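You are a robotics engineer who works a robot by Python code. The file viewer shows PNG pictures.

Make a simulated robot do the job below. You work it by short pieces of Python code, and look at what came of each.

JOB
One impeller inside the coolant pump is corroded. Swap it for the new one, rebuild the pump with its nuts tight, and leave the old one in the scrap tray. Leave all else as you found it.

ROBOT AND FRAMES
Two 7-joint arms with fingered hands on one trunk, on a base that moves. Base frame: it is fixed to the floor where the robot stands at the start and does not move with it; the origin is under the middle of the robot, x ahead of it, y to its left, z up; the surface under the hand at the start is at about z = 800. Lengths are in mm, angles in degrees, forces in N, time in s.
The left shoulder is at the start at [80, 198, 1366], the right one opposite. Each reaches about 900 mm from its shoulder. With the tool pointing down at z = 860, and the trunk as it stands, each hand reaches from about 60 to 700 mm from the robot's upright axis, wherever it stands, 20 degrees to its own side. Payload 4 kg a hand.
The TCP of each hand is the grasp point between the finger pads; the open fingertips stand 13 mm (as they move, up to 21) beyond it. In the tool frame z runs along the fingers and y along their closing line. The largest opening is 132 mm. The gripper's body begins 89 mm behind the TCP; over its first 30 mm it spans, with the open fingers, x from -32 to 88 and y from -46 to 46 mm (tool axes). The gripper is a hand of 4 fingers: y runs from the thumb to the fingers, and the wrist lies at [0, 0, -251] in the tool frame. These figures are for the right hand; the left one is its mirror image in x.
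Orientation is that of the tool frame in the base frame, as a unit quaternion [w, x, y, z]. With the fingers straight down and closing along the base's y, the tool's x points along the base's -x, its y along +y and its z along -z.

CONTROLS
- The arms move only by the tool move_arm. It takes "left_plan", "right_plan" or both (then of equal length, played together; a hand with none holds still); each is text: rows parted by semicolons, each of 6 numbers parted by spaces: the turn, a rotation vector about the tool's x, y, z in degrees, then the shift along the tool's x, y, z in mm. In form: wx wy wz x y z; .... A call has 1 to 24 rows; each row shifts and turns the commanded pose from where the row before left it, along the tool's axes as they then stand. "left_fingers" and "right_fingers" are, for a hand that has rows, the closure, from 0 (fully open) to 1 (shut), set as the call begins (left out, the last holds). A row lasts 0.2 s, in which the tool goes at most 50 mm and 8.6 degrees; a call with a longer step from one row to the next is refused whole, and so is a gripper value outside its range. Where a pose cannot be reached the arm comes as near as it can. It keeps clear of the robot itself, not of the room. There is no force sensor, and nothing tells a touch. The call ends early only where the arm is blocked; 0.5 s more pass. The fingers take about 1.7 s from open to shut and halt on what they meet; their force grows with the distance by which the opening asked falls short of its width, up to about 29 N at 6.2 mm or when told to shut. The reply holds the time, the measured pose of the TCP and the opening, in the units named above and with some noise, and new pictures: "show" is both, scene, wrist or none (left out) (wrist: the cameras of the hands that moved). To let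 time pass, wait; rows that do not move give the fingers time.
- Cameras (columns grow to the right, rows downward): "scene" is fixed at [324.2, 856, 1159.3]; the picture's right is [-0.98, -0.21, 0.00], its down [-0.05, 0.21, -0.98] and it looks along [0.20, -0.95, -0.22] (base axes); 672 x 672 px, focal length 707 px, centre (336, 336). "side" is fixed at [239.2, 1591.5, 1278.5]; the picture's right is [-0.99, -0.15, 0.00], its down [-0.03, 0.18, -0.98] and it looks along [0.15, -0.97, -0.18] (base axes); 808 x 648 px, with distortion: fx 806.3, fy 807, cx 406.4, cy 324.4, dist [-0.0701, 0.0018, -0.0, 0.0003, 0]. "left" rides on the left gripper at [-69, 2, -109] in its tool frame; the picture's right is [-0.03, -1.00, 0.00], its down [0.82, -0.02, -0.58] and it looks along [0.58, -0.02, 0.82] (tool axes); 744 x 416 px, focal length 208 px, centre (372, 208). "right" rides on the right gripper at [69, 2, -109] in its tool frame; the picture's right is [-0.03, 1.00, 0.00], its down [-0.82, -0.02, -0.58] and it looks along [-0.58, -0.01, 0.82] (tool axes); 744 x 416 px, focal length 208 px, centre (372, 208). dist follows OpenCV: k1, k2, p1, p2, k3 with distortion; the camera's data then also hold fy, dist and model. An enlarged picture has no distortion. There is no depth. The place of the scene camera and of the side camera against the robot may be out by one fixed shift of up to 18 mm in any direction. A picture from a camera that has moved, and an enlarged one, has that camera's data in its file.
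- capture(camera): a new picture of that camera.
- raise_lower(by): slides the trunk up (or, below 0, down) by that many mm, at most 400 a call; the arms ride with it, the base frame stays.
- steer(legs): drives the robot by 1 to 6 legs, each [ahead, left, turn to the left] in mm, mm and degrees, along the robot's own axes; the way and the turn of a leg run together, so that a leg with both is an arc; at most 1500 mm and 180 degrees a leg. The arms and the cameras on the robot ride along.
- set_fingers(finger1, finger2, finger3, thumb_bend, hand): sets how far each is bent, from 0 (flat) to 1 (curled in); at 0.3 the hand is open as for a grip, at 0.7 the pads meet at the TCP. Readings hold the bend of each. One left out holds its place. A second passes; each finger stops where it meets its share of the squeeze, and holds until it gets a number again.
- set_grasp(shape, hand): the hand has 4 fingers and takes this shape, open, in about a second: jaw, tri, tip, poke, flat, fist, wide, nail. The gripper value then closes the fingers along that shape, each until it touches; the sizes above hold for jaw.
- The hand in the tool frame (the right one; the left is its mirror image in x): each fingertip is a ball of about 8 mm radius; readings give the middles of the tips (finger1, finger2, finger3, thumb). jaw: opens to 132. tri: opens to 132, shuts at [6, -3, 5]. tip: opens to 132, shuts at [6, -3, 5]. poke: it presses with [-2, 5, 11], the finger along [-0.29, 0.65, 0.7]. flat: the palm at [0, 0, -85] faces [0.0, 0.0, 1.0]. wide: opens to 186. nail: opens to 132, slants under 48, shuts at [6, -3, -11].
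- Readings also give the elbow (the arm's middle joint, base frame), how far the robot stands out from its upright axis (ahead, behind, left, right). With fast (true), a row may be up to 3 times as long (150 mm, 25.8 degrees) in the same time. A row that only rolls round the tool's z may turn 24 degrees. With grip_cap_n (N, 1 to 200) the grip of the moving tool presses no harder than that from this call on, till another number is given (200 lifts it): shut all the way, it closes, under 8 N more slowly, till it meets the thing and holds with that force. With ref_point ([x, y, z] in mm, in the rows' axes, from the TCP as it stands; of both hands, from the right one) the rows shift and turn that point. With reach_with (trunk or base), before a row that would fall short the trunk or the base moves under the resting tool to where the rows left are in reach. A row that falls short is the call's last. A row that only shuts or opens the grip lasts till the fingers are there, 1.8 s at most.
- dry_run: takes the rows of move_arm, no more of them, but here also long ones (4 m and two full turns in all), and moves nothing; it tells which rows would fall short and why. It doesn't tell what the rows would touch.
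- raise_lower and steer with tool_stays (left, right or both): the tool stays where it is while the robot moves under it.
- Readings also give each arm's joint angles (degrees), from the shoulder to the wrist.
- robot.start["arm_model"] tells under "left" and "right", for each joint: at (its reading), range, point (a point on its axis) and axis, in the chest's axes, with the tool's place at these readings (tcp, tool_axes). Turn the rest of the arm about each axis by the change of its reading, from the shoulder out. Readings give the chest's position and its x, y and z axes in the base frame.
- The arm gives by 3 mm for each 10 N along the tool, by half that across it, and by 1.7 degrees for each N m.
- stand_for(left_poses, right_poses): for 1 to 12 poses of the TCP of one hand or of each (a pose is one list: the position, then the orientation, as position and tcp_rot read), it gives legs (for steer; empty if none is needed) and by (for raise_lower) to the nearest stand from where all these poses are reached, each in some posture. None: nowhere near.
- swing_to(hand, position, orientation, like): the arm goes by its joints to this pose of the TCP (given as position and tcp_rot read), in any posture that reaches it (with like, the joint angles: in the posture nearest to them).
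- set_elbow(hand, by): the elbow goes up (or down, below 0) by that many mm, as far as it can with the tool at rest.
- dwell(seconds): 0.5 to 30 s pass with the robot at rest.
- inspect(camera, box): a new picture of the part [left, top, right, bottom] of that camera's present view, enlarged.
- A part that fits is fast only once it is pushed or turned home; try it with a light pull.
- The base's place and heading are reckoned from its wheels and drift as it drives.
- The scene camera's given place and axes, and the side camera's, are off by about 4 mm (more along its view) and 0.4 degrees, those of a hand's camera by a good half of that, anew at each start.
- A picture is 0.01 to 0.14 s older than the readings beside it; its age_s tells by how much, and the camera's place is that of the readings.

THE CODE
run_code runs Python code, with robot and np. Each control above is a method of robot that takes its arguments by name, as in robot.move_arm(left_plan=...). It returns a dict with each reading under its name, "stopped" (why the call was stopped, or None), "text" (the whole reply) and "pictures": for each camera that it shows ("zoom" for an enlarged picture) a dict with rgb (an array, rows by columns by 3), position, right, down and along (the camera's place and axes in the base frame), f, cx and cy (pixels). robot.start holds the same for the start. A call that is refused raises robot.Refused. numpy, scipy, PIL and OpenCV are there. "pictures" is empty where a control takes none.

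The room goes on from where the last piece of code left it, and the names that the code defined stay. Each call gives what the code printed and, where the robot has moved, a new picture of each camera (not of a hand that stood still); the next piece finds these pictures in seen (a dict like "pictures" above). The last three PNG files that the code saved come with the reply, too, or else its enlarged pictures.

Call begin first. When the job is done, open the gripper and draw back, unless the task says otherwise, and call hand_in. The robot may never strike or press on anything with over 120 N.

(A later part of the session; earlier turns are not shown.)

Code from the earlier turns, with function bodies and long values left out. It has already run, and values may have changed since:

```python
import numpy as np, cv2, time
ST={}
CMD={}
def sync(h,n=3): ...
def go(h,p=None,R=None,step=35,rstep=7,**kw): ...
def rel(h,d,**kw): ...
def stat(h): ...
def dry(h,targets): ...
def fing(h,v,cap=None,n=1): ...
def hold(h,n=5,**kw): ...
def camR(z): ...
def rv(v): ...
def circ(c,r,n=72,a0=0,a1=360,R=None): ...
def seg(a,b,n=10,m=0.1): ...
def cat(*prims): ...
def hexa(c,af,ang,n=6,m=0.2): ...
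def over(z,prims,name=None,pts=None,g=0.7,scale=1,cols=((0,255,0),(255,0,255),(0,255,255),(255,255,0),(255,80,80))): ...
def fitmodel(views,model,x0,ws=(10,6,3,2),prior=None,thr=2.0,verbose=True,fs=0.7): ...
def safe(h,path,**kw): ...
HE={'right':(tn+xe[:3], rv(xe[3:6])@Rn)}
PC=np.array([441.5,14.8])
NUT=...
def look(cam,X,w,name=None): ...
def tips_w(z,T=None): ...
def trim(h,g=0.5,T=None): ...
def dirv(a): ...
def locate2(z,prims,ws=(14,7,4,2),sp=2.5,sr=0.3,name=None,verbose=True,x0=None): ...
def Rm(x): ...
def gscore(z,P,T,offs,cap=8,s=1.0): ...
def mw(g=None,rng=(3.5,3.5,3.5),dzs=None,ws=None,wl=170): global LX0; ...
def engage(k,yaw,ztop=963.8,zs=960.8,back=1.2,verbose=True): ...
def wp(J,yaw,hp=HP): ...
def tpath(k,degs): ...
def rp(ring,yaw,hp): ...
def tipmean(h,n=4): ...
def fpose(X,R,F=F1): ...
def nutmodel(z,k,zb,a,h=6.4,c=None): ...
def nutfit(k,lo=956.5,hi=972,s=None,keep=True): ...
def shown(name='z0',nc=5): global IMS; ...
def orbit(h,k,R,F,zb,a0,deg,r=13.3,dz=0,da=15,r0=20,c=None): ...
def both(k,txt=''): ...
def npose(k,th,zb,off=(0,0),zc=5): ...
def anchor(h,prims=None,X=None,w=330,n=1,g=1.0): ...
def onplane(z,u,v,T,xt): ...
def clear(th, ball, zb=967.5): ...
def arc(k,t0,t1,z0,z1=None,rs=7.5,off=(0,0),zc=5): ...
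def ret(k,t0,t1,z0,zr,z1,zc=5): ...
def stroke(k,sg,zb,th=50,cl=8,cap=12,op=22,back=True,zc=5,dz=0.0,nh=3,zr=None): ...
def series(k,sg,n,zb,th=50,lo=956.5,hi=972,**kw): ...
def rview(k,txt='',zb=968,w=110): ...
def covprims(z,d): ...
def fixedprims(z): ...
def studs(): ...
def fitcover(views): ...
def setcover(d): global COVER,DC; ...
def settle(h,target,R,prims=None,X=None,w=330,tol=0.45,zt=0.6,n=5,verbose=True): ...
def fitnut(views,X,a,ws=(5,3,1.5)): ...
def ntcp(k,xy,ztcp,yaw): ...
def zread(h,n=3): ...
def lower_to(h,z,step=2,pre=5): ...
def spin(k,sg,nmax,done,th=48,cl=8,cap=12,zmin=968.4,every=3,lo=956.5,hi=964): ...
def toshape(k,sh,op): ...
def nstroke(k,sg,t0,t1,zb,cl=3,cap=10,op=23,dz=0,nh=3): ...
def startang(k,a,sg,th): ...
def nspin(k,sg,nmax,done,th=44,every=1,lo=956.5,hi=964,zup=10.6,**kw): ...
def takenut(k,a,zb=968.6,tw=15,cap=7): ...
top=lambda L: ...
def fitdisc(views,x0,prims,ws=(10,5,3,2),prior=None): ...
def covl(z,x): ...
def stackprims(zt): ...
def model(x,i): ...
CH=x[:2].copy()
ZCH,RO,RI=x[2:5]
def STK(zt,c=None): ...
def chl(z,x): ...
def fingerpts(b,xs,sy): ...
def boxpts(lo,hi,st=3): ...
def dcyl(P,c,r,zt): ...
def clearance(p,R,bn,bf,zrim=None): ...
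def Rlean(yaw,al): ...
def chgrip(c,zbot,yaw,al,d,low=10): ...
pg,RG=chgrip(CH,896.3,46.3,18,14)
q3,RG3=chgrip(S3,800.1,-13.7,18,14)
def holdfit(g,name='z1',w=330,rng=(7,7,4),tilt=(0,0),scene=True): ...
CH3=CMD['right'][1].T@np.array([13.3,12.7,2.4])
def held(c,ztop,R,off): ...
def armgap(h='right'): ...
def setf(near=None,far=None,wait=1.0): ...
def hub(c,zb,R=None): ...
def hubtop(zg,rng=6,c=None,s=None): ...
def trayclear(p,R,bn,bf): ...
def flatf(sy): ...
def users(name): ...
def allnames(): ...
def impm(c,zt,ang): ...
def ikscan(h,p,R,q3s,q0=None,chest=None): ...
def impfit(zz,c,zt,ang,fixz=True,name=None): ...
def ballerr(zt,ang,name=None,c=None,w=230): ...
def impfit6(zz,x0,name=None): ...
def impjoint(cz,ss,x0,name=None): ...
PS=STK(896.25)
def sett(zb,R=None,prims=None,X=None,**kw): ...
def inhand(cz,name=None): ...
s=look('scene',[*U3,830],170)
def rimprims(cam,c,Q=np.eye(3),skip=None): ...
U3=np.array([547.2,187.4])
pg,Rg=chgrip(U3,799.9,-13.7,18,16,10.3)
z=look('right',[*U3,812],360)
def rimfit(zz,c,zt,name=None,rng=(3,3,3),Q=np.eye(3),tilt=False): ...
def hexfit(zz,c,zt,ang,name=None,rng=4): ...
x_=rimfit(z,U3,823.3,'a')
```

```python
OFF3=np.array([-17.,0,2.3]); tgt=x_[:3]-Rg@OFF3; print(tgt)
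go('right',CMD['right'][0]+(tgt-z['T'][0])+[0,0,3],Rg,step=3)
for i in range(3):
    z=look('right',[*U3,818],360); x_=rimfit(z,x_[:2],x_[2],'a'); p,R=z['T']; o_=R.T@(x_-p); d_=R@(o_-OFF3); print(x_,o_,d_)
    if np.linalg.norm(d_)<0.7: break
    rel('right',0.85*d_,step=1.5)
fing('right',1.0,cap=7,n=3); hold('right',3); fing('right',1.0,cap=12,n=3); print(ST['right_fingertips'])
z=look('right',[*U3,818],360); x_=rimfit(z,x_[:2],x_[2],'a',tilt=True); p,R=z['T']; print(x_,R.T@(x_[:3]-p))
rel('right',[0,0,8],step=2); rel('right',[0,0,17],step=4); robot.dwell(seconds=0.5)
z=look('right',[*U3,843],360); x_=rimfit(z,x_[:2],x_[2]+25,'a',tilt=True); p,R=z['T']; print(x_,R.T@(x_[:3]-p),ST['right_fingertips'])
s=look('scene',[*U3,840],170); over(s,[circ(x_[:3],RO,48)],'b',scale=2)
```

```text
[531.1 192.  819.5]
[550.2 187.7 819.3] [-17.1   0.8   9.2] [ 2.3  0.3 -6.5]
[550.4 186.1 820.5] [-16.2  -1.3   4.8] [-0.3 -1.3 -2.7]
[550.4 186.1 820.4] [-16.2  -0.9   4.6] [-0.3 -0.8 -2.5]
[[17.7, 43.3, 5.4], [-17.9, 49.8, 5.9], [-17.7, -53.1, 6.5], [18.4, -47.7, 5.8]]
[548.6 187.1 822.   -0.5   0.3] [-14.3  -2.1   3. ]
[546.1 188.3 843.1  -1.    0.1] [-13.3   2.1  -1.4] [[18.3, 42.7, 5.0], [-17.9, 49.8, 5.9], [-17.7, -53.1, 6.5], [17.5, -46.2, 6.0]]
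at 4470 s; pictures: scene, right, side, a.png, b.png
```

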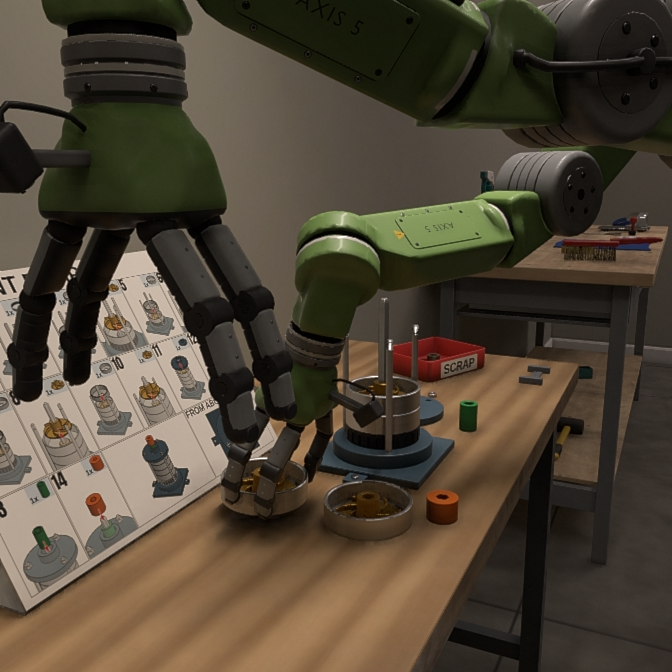

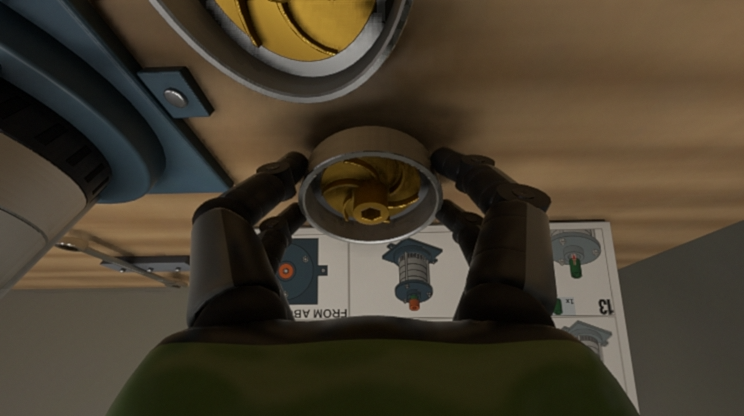

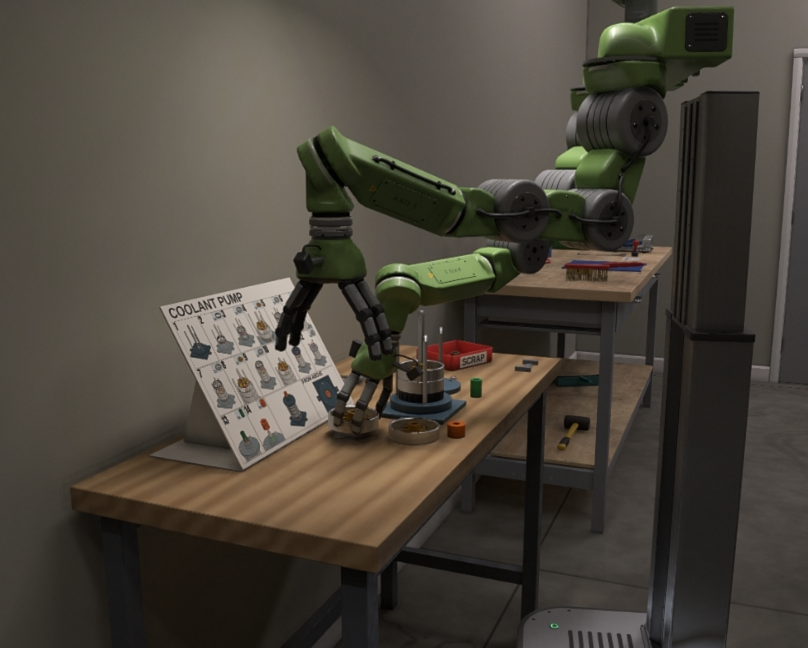

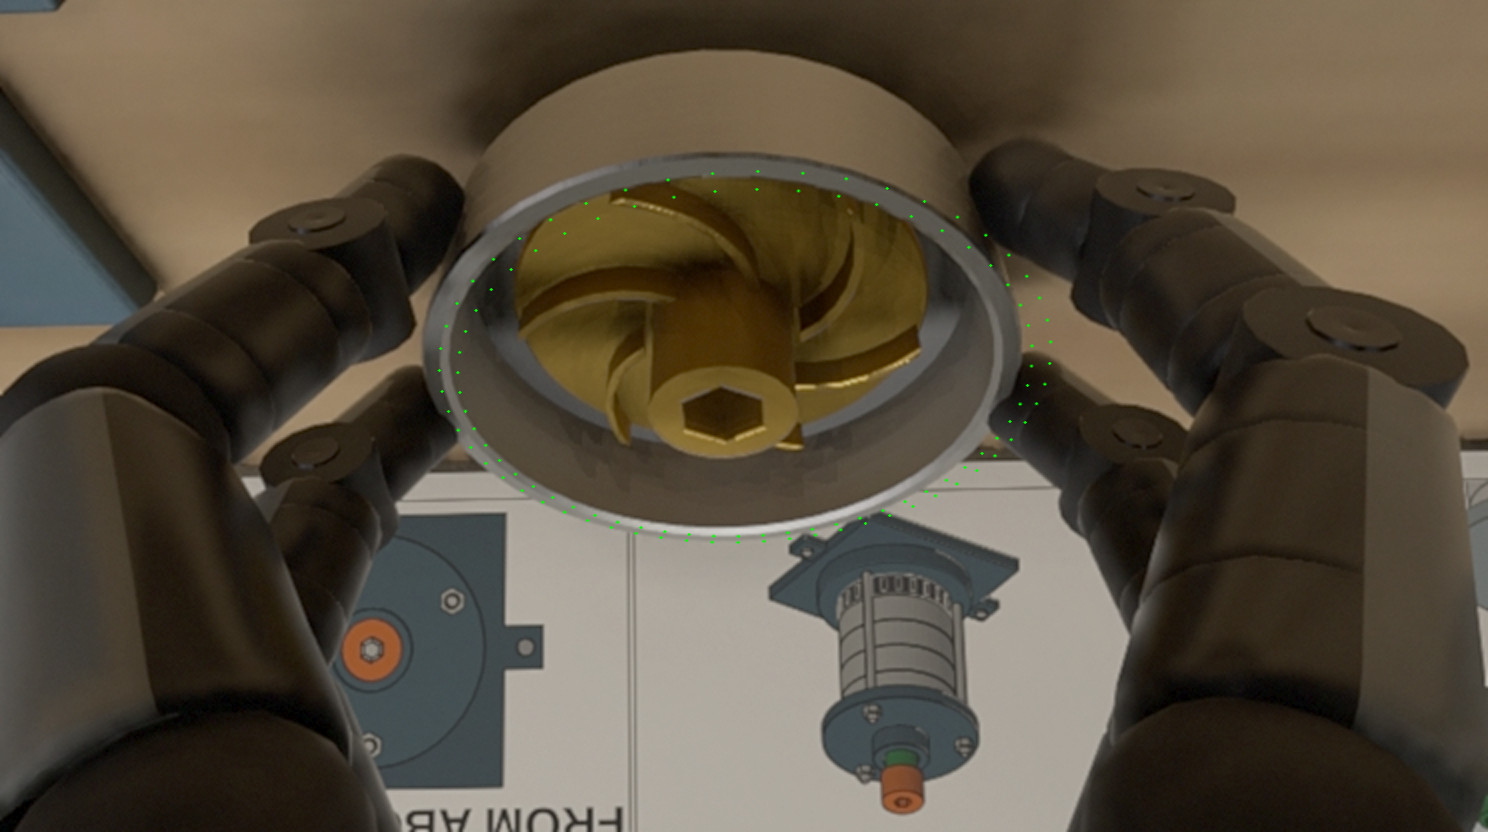

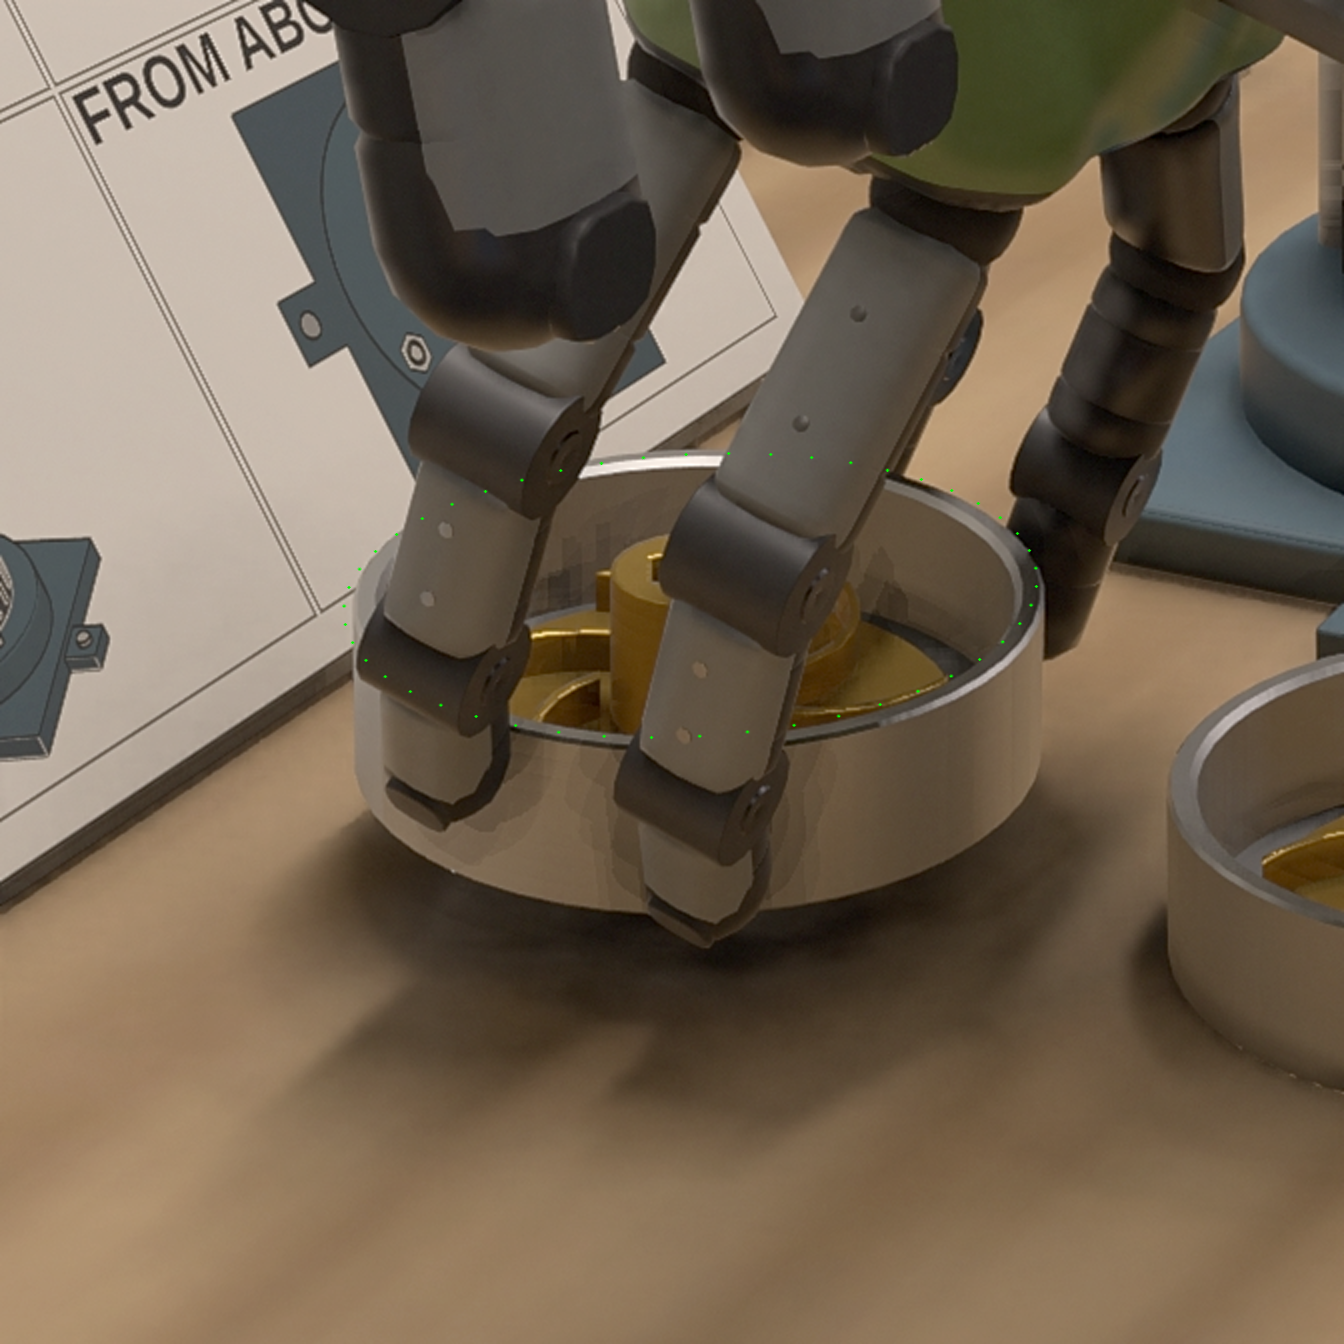

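```python
rel('right',[0,0,30],step=6); robot.dwell(seconds=0.5); sync('right')
z=look('right',[*U3,873],300); p,R=z['T']; g0=p+R@np.array([-13,-2,2])
x_=rimfit(z,g0[:2],g0[2],'a',rng=(5,4,5),tilt=True); OFFC=R.T@(x_[:3]-p); print(x_,OFFC,ST['right_fingertips'])
h_=hexfit(z,x_[:2],x_[2]+3,17,'c'); print(h_)
s=look('scene',[*U3,870],170); over(s,[cat(circ(x_[:3],RO,48),circ(x_[:3]-[0,0,24],RO,48))],'b',scale=2)
ph,Rh=held(CH,920.25,RG,OFFC); print(ph,clearance(ph,Rh,45,51.5),clearance(ph,Rh,55,61))
ph,Rh=held(CH,920.25,RG,CH3); print(ph,clearance(ph,Rh,42,52),clearance(ph,Rh,55,61))
```

```text
[547.3 183.9 869.7  -0.4  -0.6] [-13.4  -1.9   2.1] [[18.3, 42.7, 5.0], [-17.9, 49.8, 5.9], [-18.3, -53.9, 6.0], [17.5, -46.2, 6.0]]
[548.  183.7  18.2]
[430.7   6.1 918.1] {'palm': [3.3, 24.7], 'box': [19.8, 68.6], 'cam': [100.8, 60.5], 'near': [37.3, 22.4], 'far': [17.6, 9.6]} {'palm': [3.3, 24.7], 'box': [19.8, 68.6], 'cam': [100.8, 60.5], 'near': [45.8, 23.0], 'far': [17.6, 13.4]}
[428.    1.8 917.9] {'palm': [7.6, 25.9], 'box': [21.2, 65.9], 'cam': [105.8, 64.6], 'near': [38.7, 23.6], 'far': [21.8, 14.7]} {'palm': [7.6, 25.9], 'box': [21.2, 65.9], 'cam': [105.8, 64.6], 'near': [49.3, 24.5], 'far': [21.8, 18.2]}
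at 4474 s; pictures: scene, right, side, a.png, c.png, b.png
```

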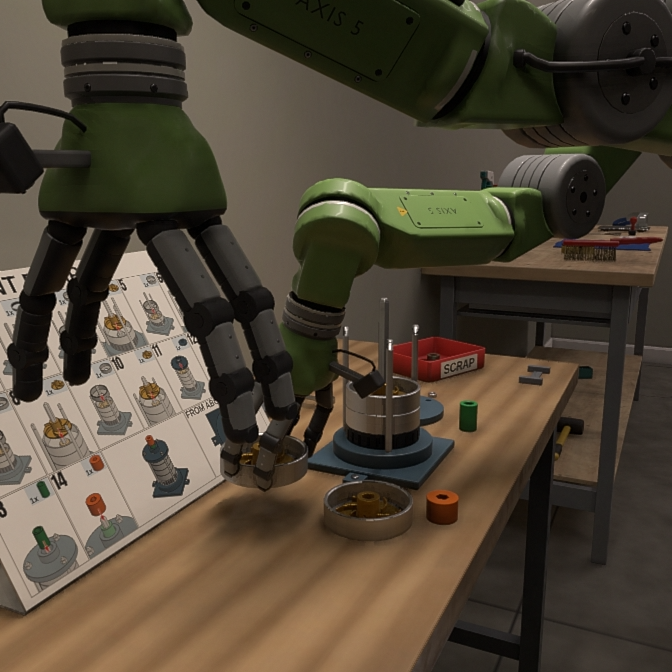

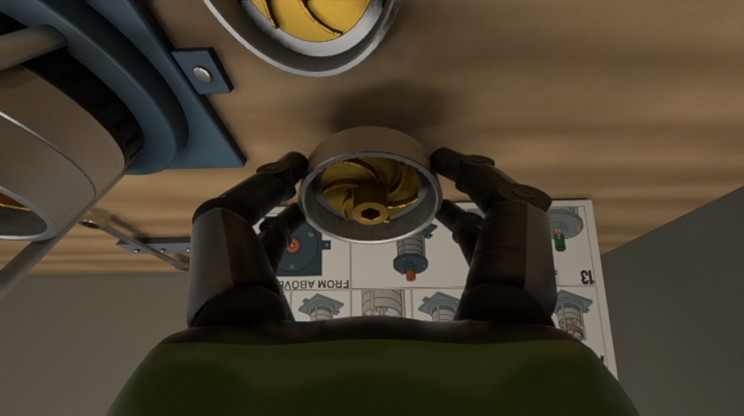

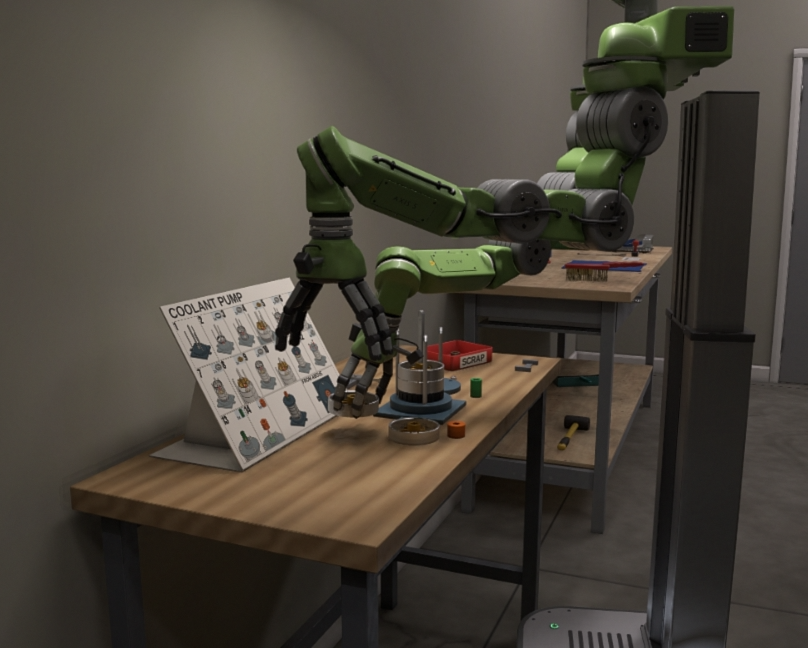

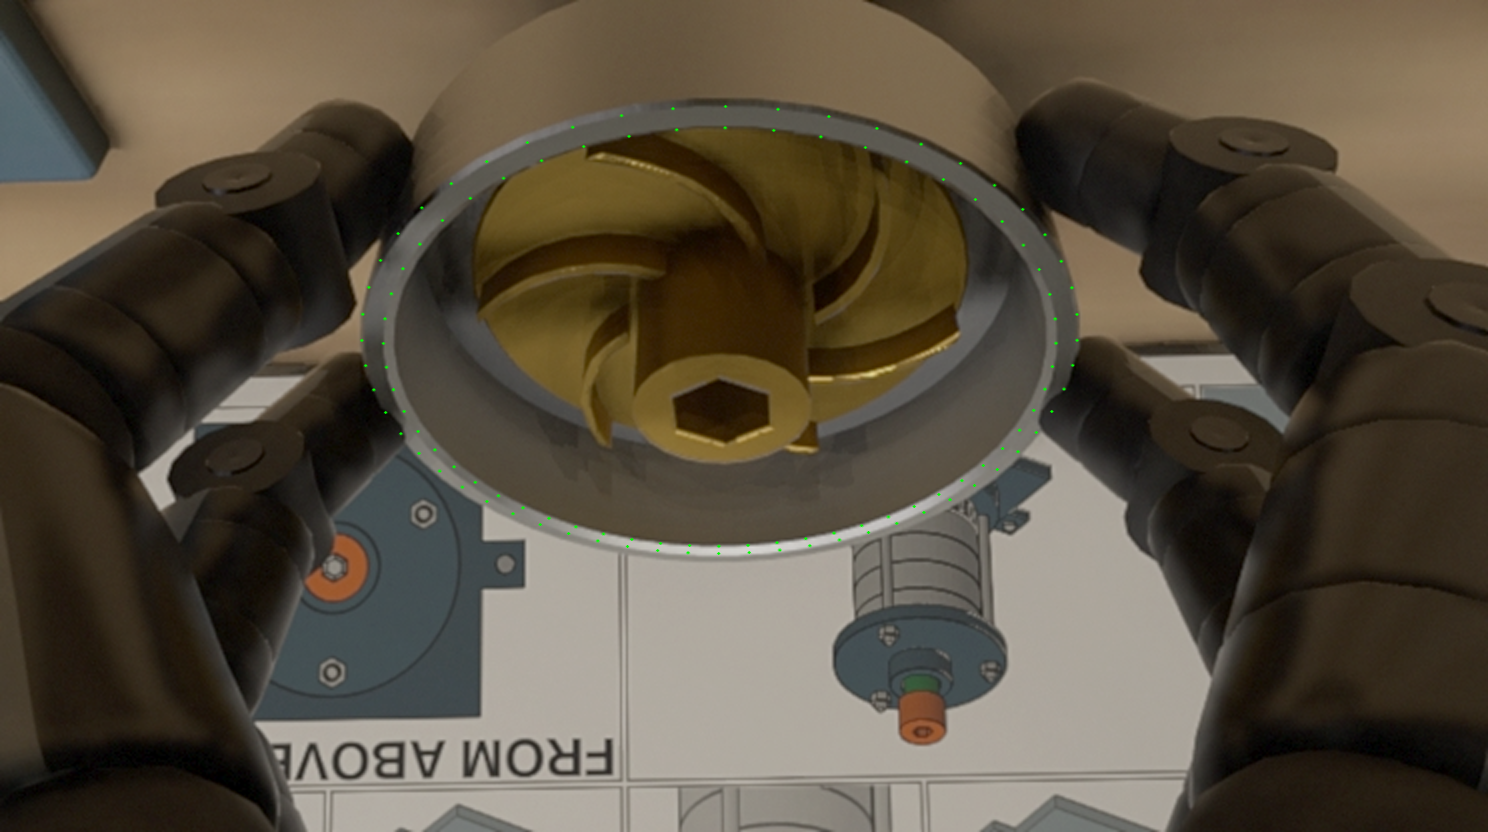

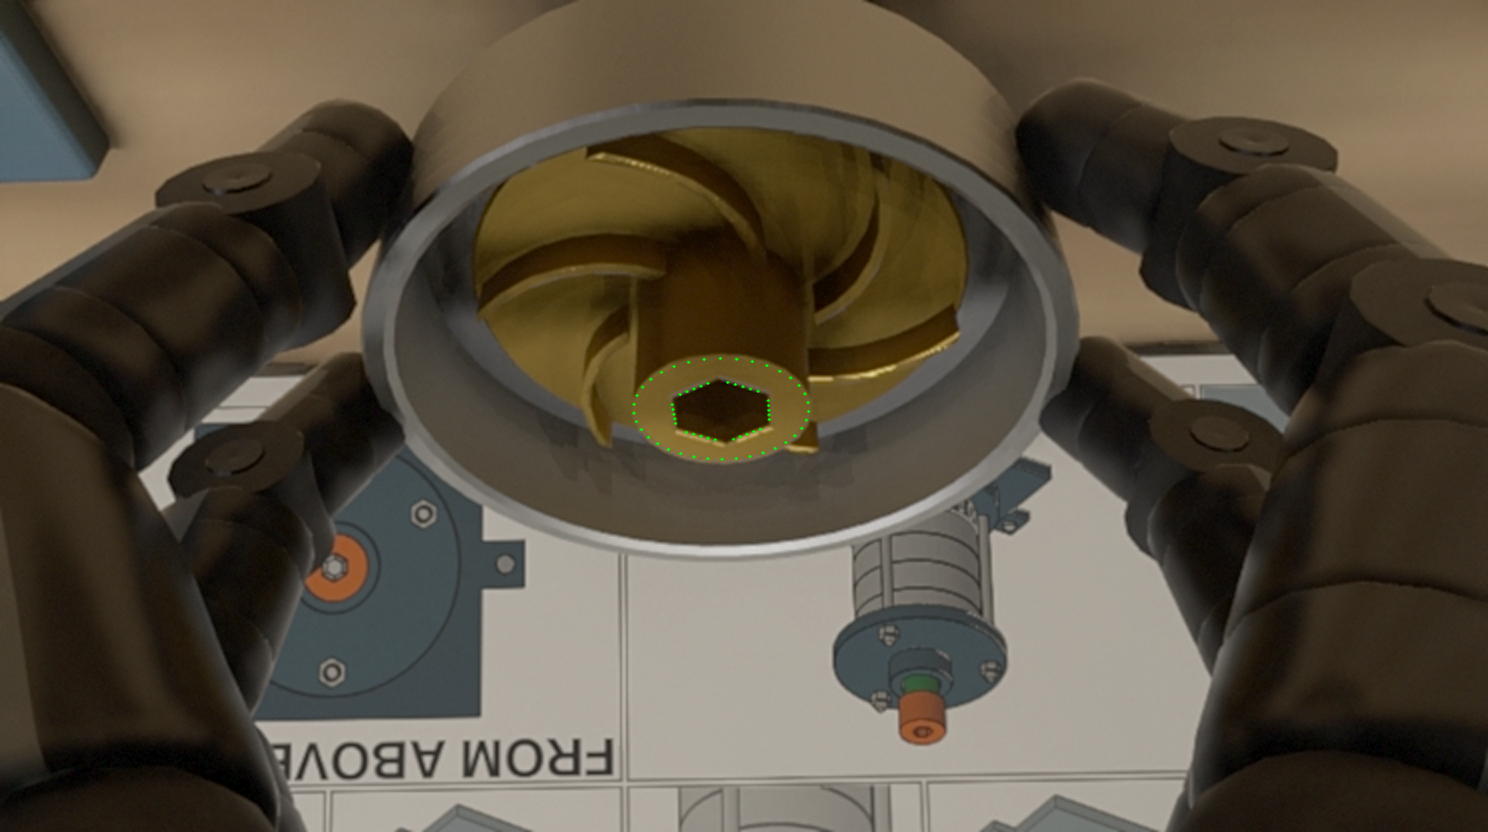

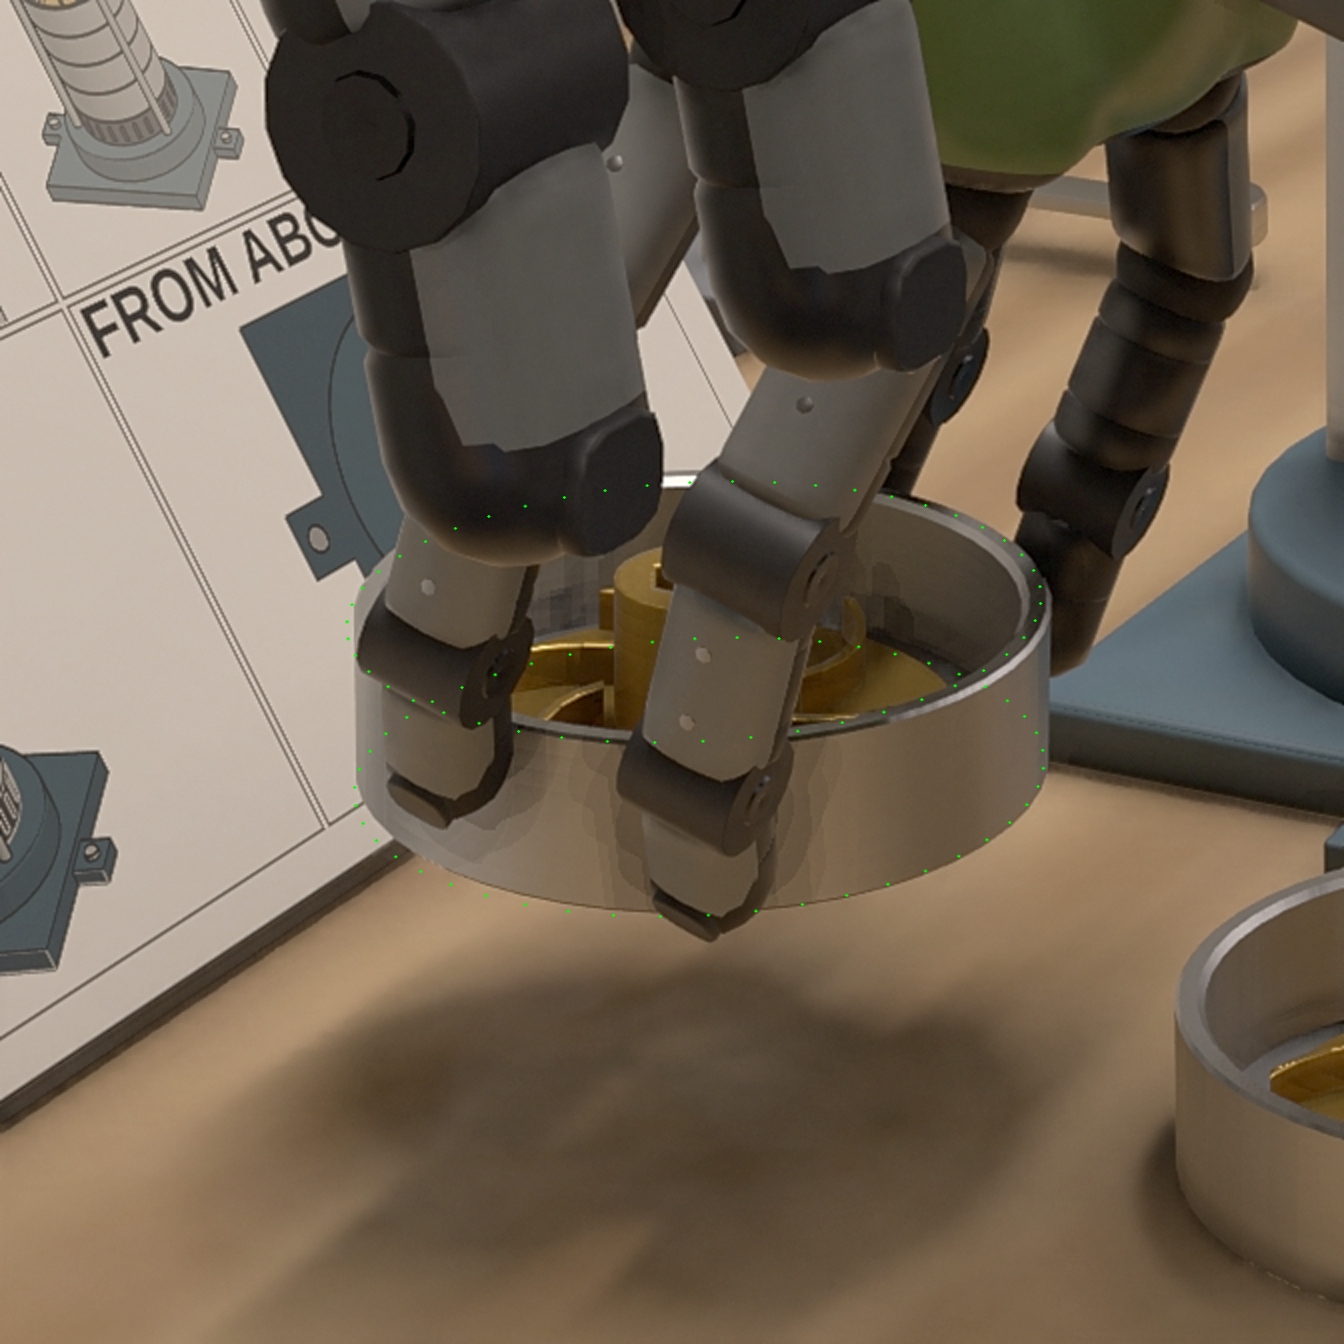

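```python
path=[held(U3,1060,RG3,OFFC),held((480,110),1065,Rlean(16.3,18),OFFC),held(CH,1060,RG,OFFC)]
print(dry('right',path+[held(CH,920,RG,OFFC)]))
safe('right',path,step=9,rstep=2); sync('right'); stat('right')
def locpump(prims,X,w=400,name=None):
    zz=look('right',X,w); cz,x=locate2(zz,prims,verbose=False,name=name); return cz
def heldjoint(cz,off,name=None,t0=(0,0),ss=None,rng=(3,3,3)):
    p,R=cz['T']; g=p+R@off; x=rimfit(cz,g[:2],g[2],rng=rng,Q=rv([*t0,0]))
    ss=ss or look('scene',g-[0,0,12],130)
    def mdl(x,i):
        cam=[cz,ss][i]; a=np.degrees(np.arctan2(*(cam['position'][:2]-x[:2])[::-1]))
        if i==0: P,T=cat(circ([0,0,-0.3],RO,56),circ([0,0,-0.3],RI,56),circ([0,0,-23.7],RO-0.2,16,a-40,a+40))
        else: P,T=cat(circ([0,0,-23.8],RO-0.2,40,a-85,a+85),circ([0,0,-0.3],RO,24,a+95,a+265),*[seg([*(RO*dirv(a+s_*87)[:2]),-2],[*(RO*dirv(a+s_*87)[:2]),-22],10) for s_ in(1,-1)])
        Q=rv([x[3],x[4],0]); return cam,P@Q.T+x[:3],T@Q.T
    x=fitmodel([cz,ss],mdl,np.r_[x,t0],ws=(6,4,3,2),verbose=False)
    if name: over(cz,[mdl(x,0)[1:],PS],'a',scale=2); over(ss,[mdl(x,1)[1:]],'b',scale=2)
    return x
cz=locpump(PS,[*PC,1010]); x_=heldjoint(cz,OFFC,'a'); p,R=cz['T']; print(x_,R.T@(x_[:3]-p), p-CMD['right'][0])
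hc=x_[:3]+rv([x_[3],x_[4],0])@[0,0,3]; print(hexfit(cz,hc[:2],hc[2],17,'c'))
```

```text
every row is in reach
right fingertips at the last pose, as now bent (base frame): [[387.0, 26.0, 907.0], [406.0, 55.0, 918.0], [481.0, -17.0, 919.0], [451.0, -36.0, 907.0]]
right pos [ 428.1    6.3 1059.3] err [0.1 0.  0. ] [-0.  0. -0.] open 81.0 q [-26.8, -24.4, 68.9, 86.9, 123.0, 151.5, 11.1] chest 1372.3 t 4487.2
[ 439.9   13.2 1060.4    1.2   -0.4] [-13.   -3.8   2.7] [-0.1  0.1 -0.4]
[440.9  13.5  16.5]
at 4487 s; pictures: scene, right, side, a.png, b.png, c.png
```

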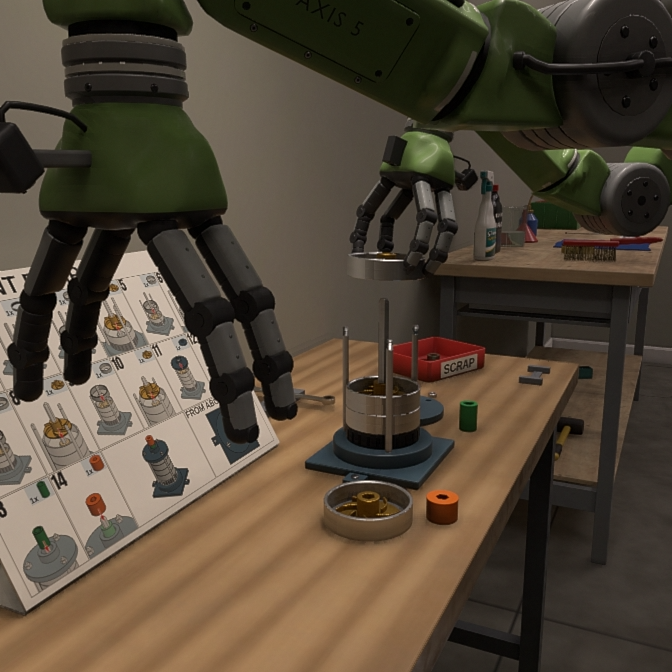

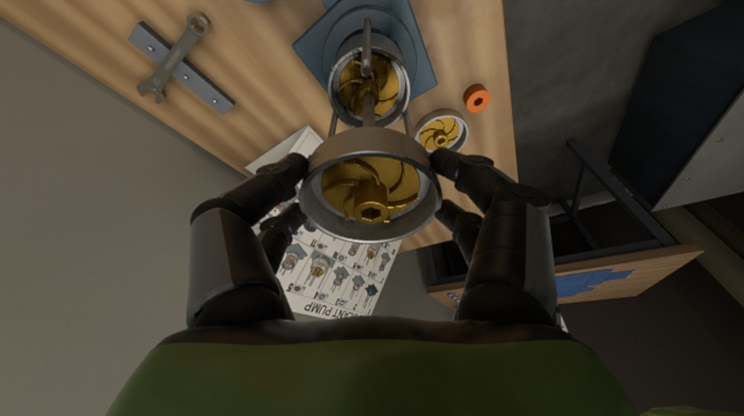

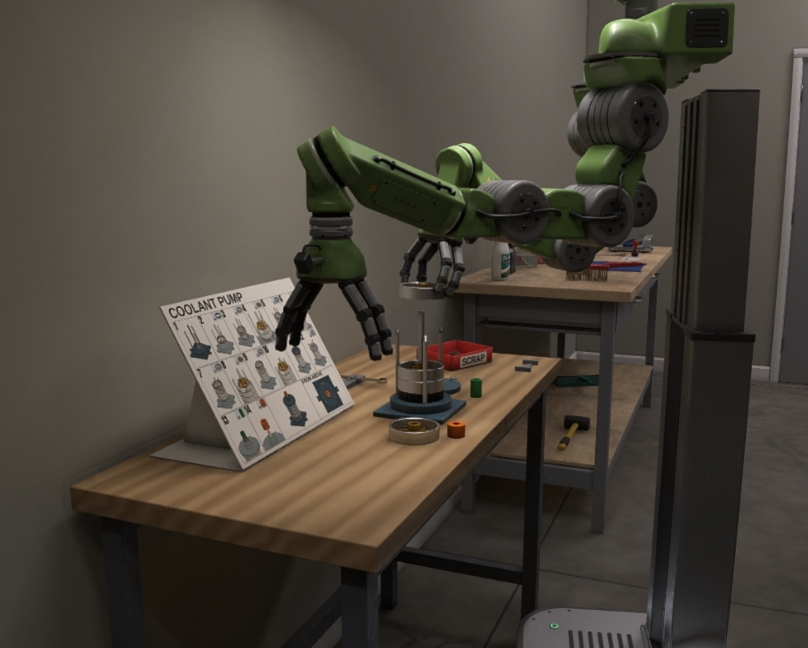

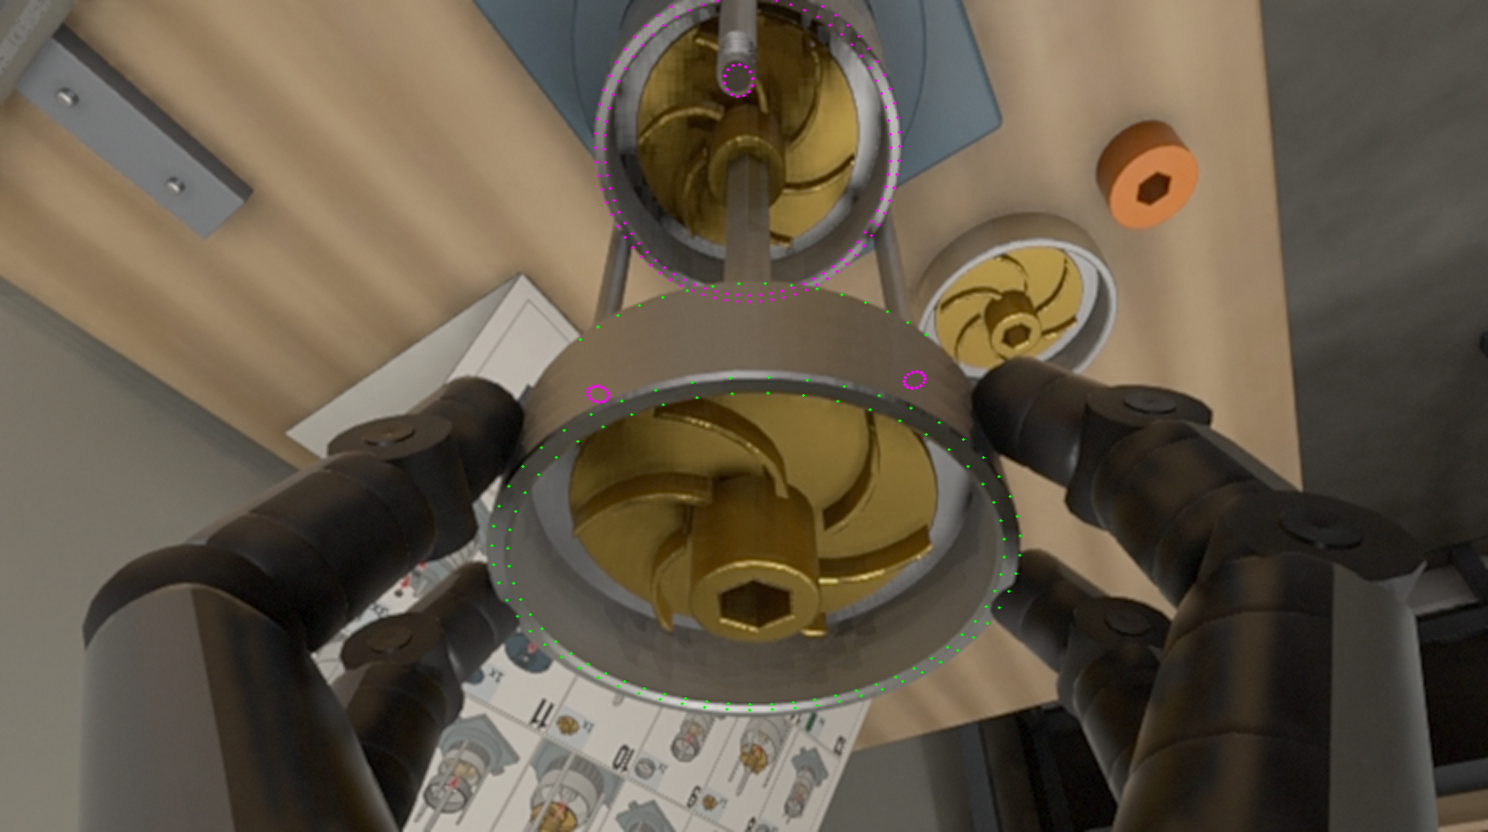

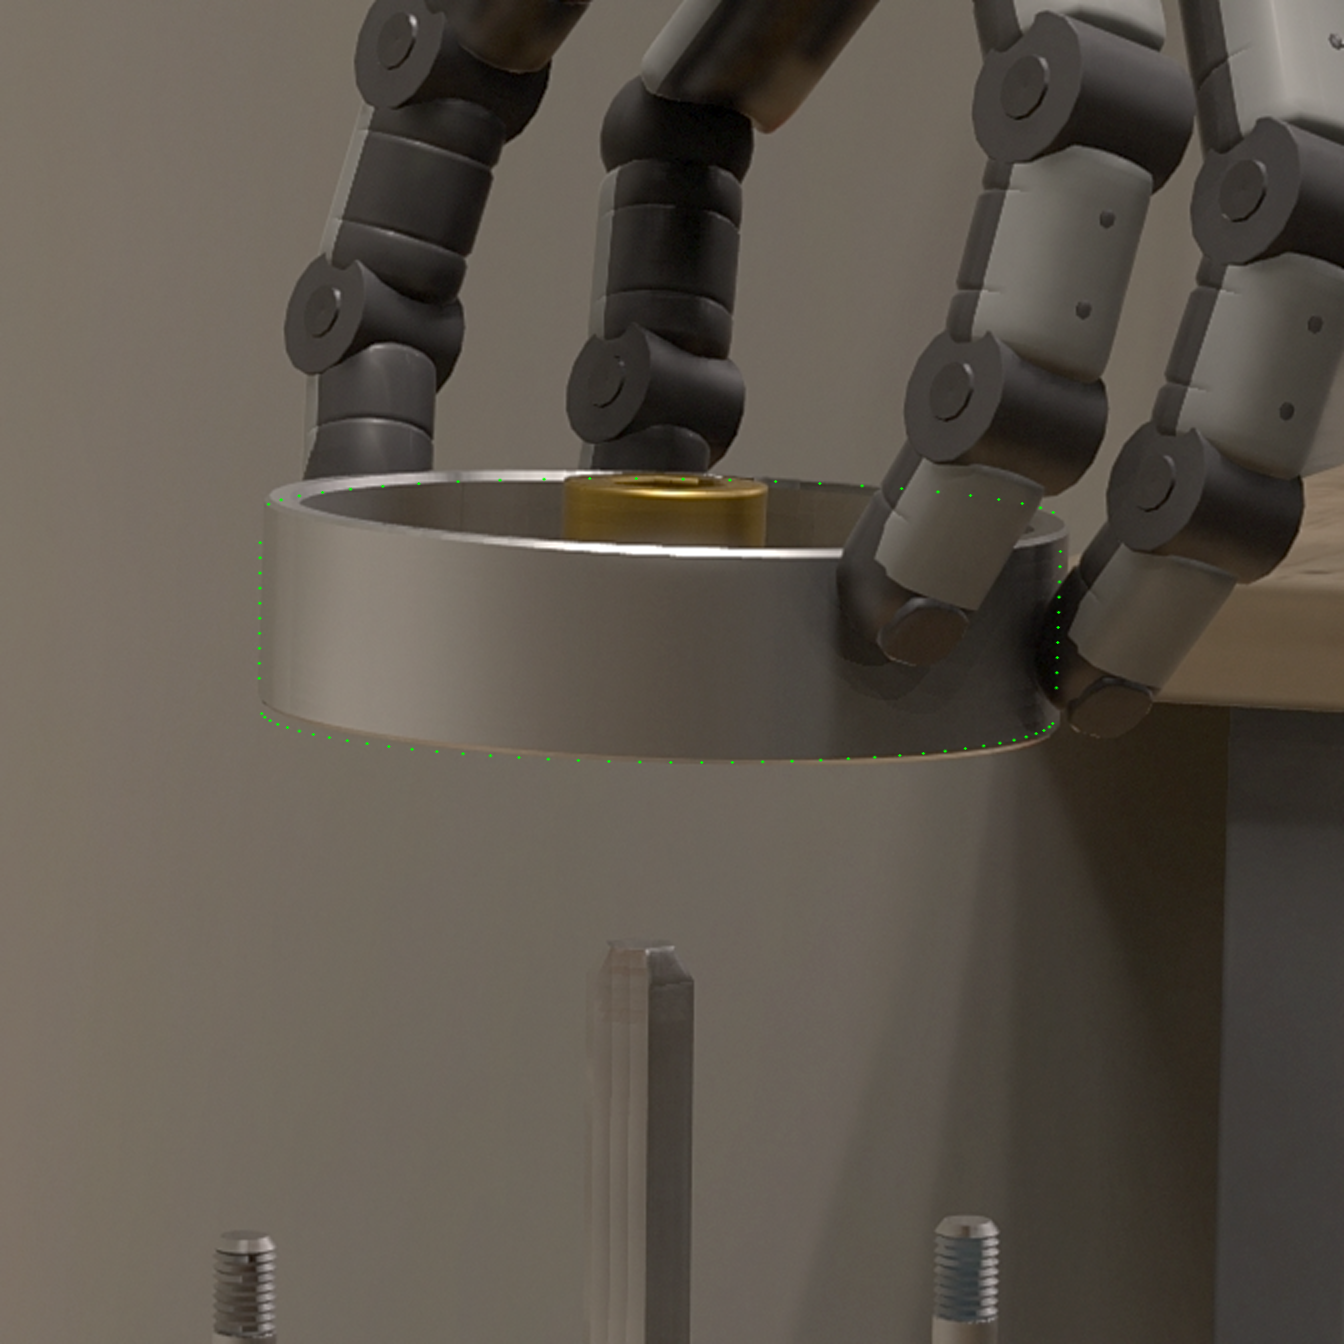

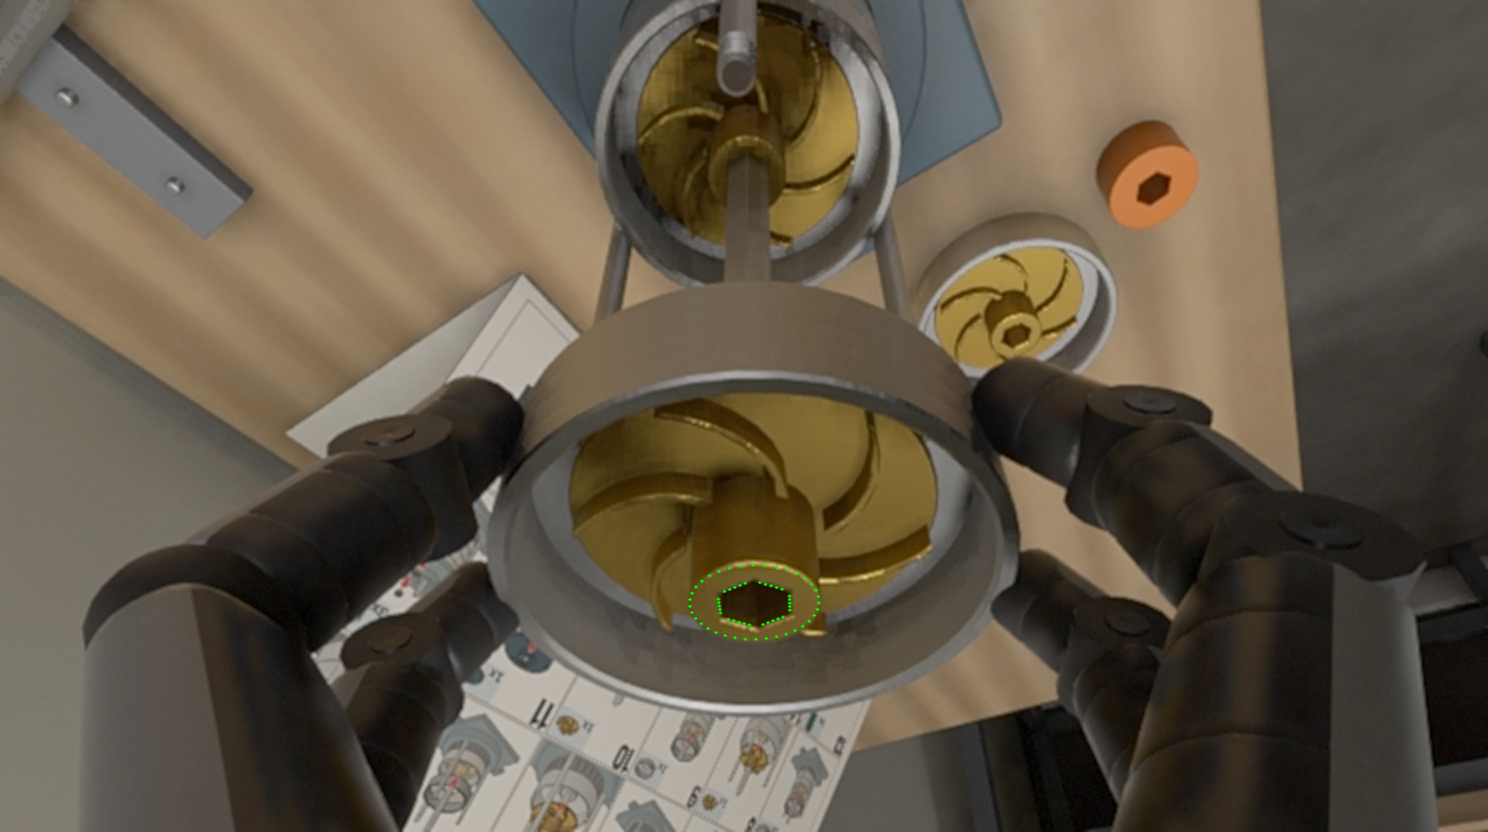

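```python
def withT(c):
    t_,Rc_=HE[c['cam']]; Rt=camR(c)@Rc_.T; c['T']=(c['position']-Rt@t_,Rt); return c
def rodsides(cam,z0=900,z1=955,ks='ABC'):
    L=[]
    for k in ks:
        c=np.array(NUT[k][:2]); v_=cam['position'][:2]-c; a=np.degrees(np.arctan2(v_[1],v_[0])); b=np.degrees(np.arccos(min(1,4/np.linalg.norm(v_))))
        for s_ in(1,-1): q=c+4*dirv(a+s_*b)[:2]; L.append(seg([*q,z0],[*q,z1],12))
    return cat(*L)
def visible(cam,prims,c,r=48.5,h=24):
    """drop points hidden behind the held cylinder with top centre c"""
    P,T=prims; o=cam['position']; keep=np.ones(len(P),bool)
    for zz in np.linspace(c[2]-h-1,c[2]+1,8):
        t=(zz-o[2])/(P[:,2]-o[2]+1e-9); X=o+(P-o)*t[:,None]
        keep&=~((t>0)&(t<1)&(np.linalg.norm(X[:,:2]-c[:2],axis=1)<r))
    return P[keep],T[keep]
def locpump(zrim,off,w=440,name=None,X=None,r=48.5,h=24):
    p,R=CMD['right']; g=p+R@off
    zz=look('right',(g*0.55+0.45*np.array([*PC,zrim])) if X is None else X,w)
    pr=visible(zz,cat(STK(zrim),rodsides(zz,zrim-40,955,'B'),rodsides(zz,zrim+2,955,'AC')),g,r,h)
    cz,x=locate2(zz,pr,verbose=False); withT(cz); cz['pr']=pr
    if name: over(cz,[pr],name,scale=2)
    return cz
RG2=Rlean(46.3,17.0)
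cz=locpump(896.25,OFFC); print(cz['T'][0]-CMD['right'][0]); trim('right',1.0,cz['T'])
go('right',*held(CH,1042,RG2,OFFC),step=4,rstep=0.5)
cz=locpump(896.25,OFFC,name='c'); p,R=cz['T']; x_=heldjoint(cz,OFFC,'a',t0=(0.6,-0.7)); print(x_,R.T@(x_[:3]-p), p-CMD['right'][0])
hc=x_[:3]+rv([x_[3],x_[4],0])@[0,0,3]; print(hexfit(cz,hc[:2],hc[2],17))
```

```text
[-1.2 -1.   0.7]
[ 442.6   17.  1040.4    0.5    0.3] [-14.2  -2.3   3.9] [ 0.2  1.8 -0.1]
[442.9  18.1  16.9]
at 4489 s; pictures: scene, right, side, c.png, a.png, b.png
```

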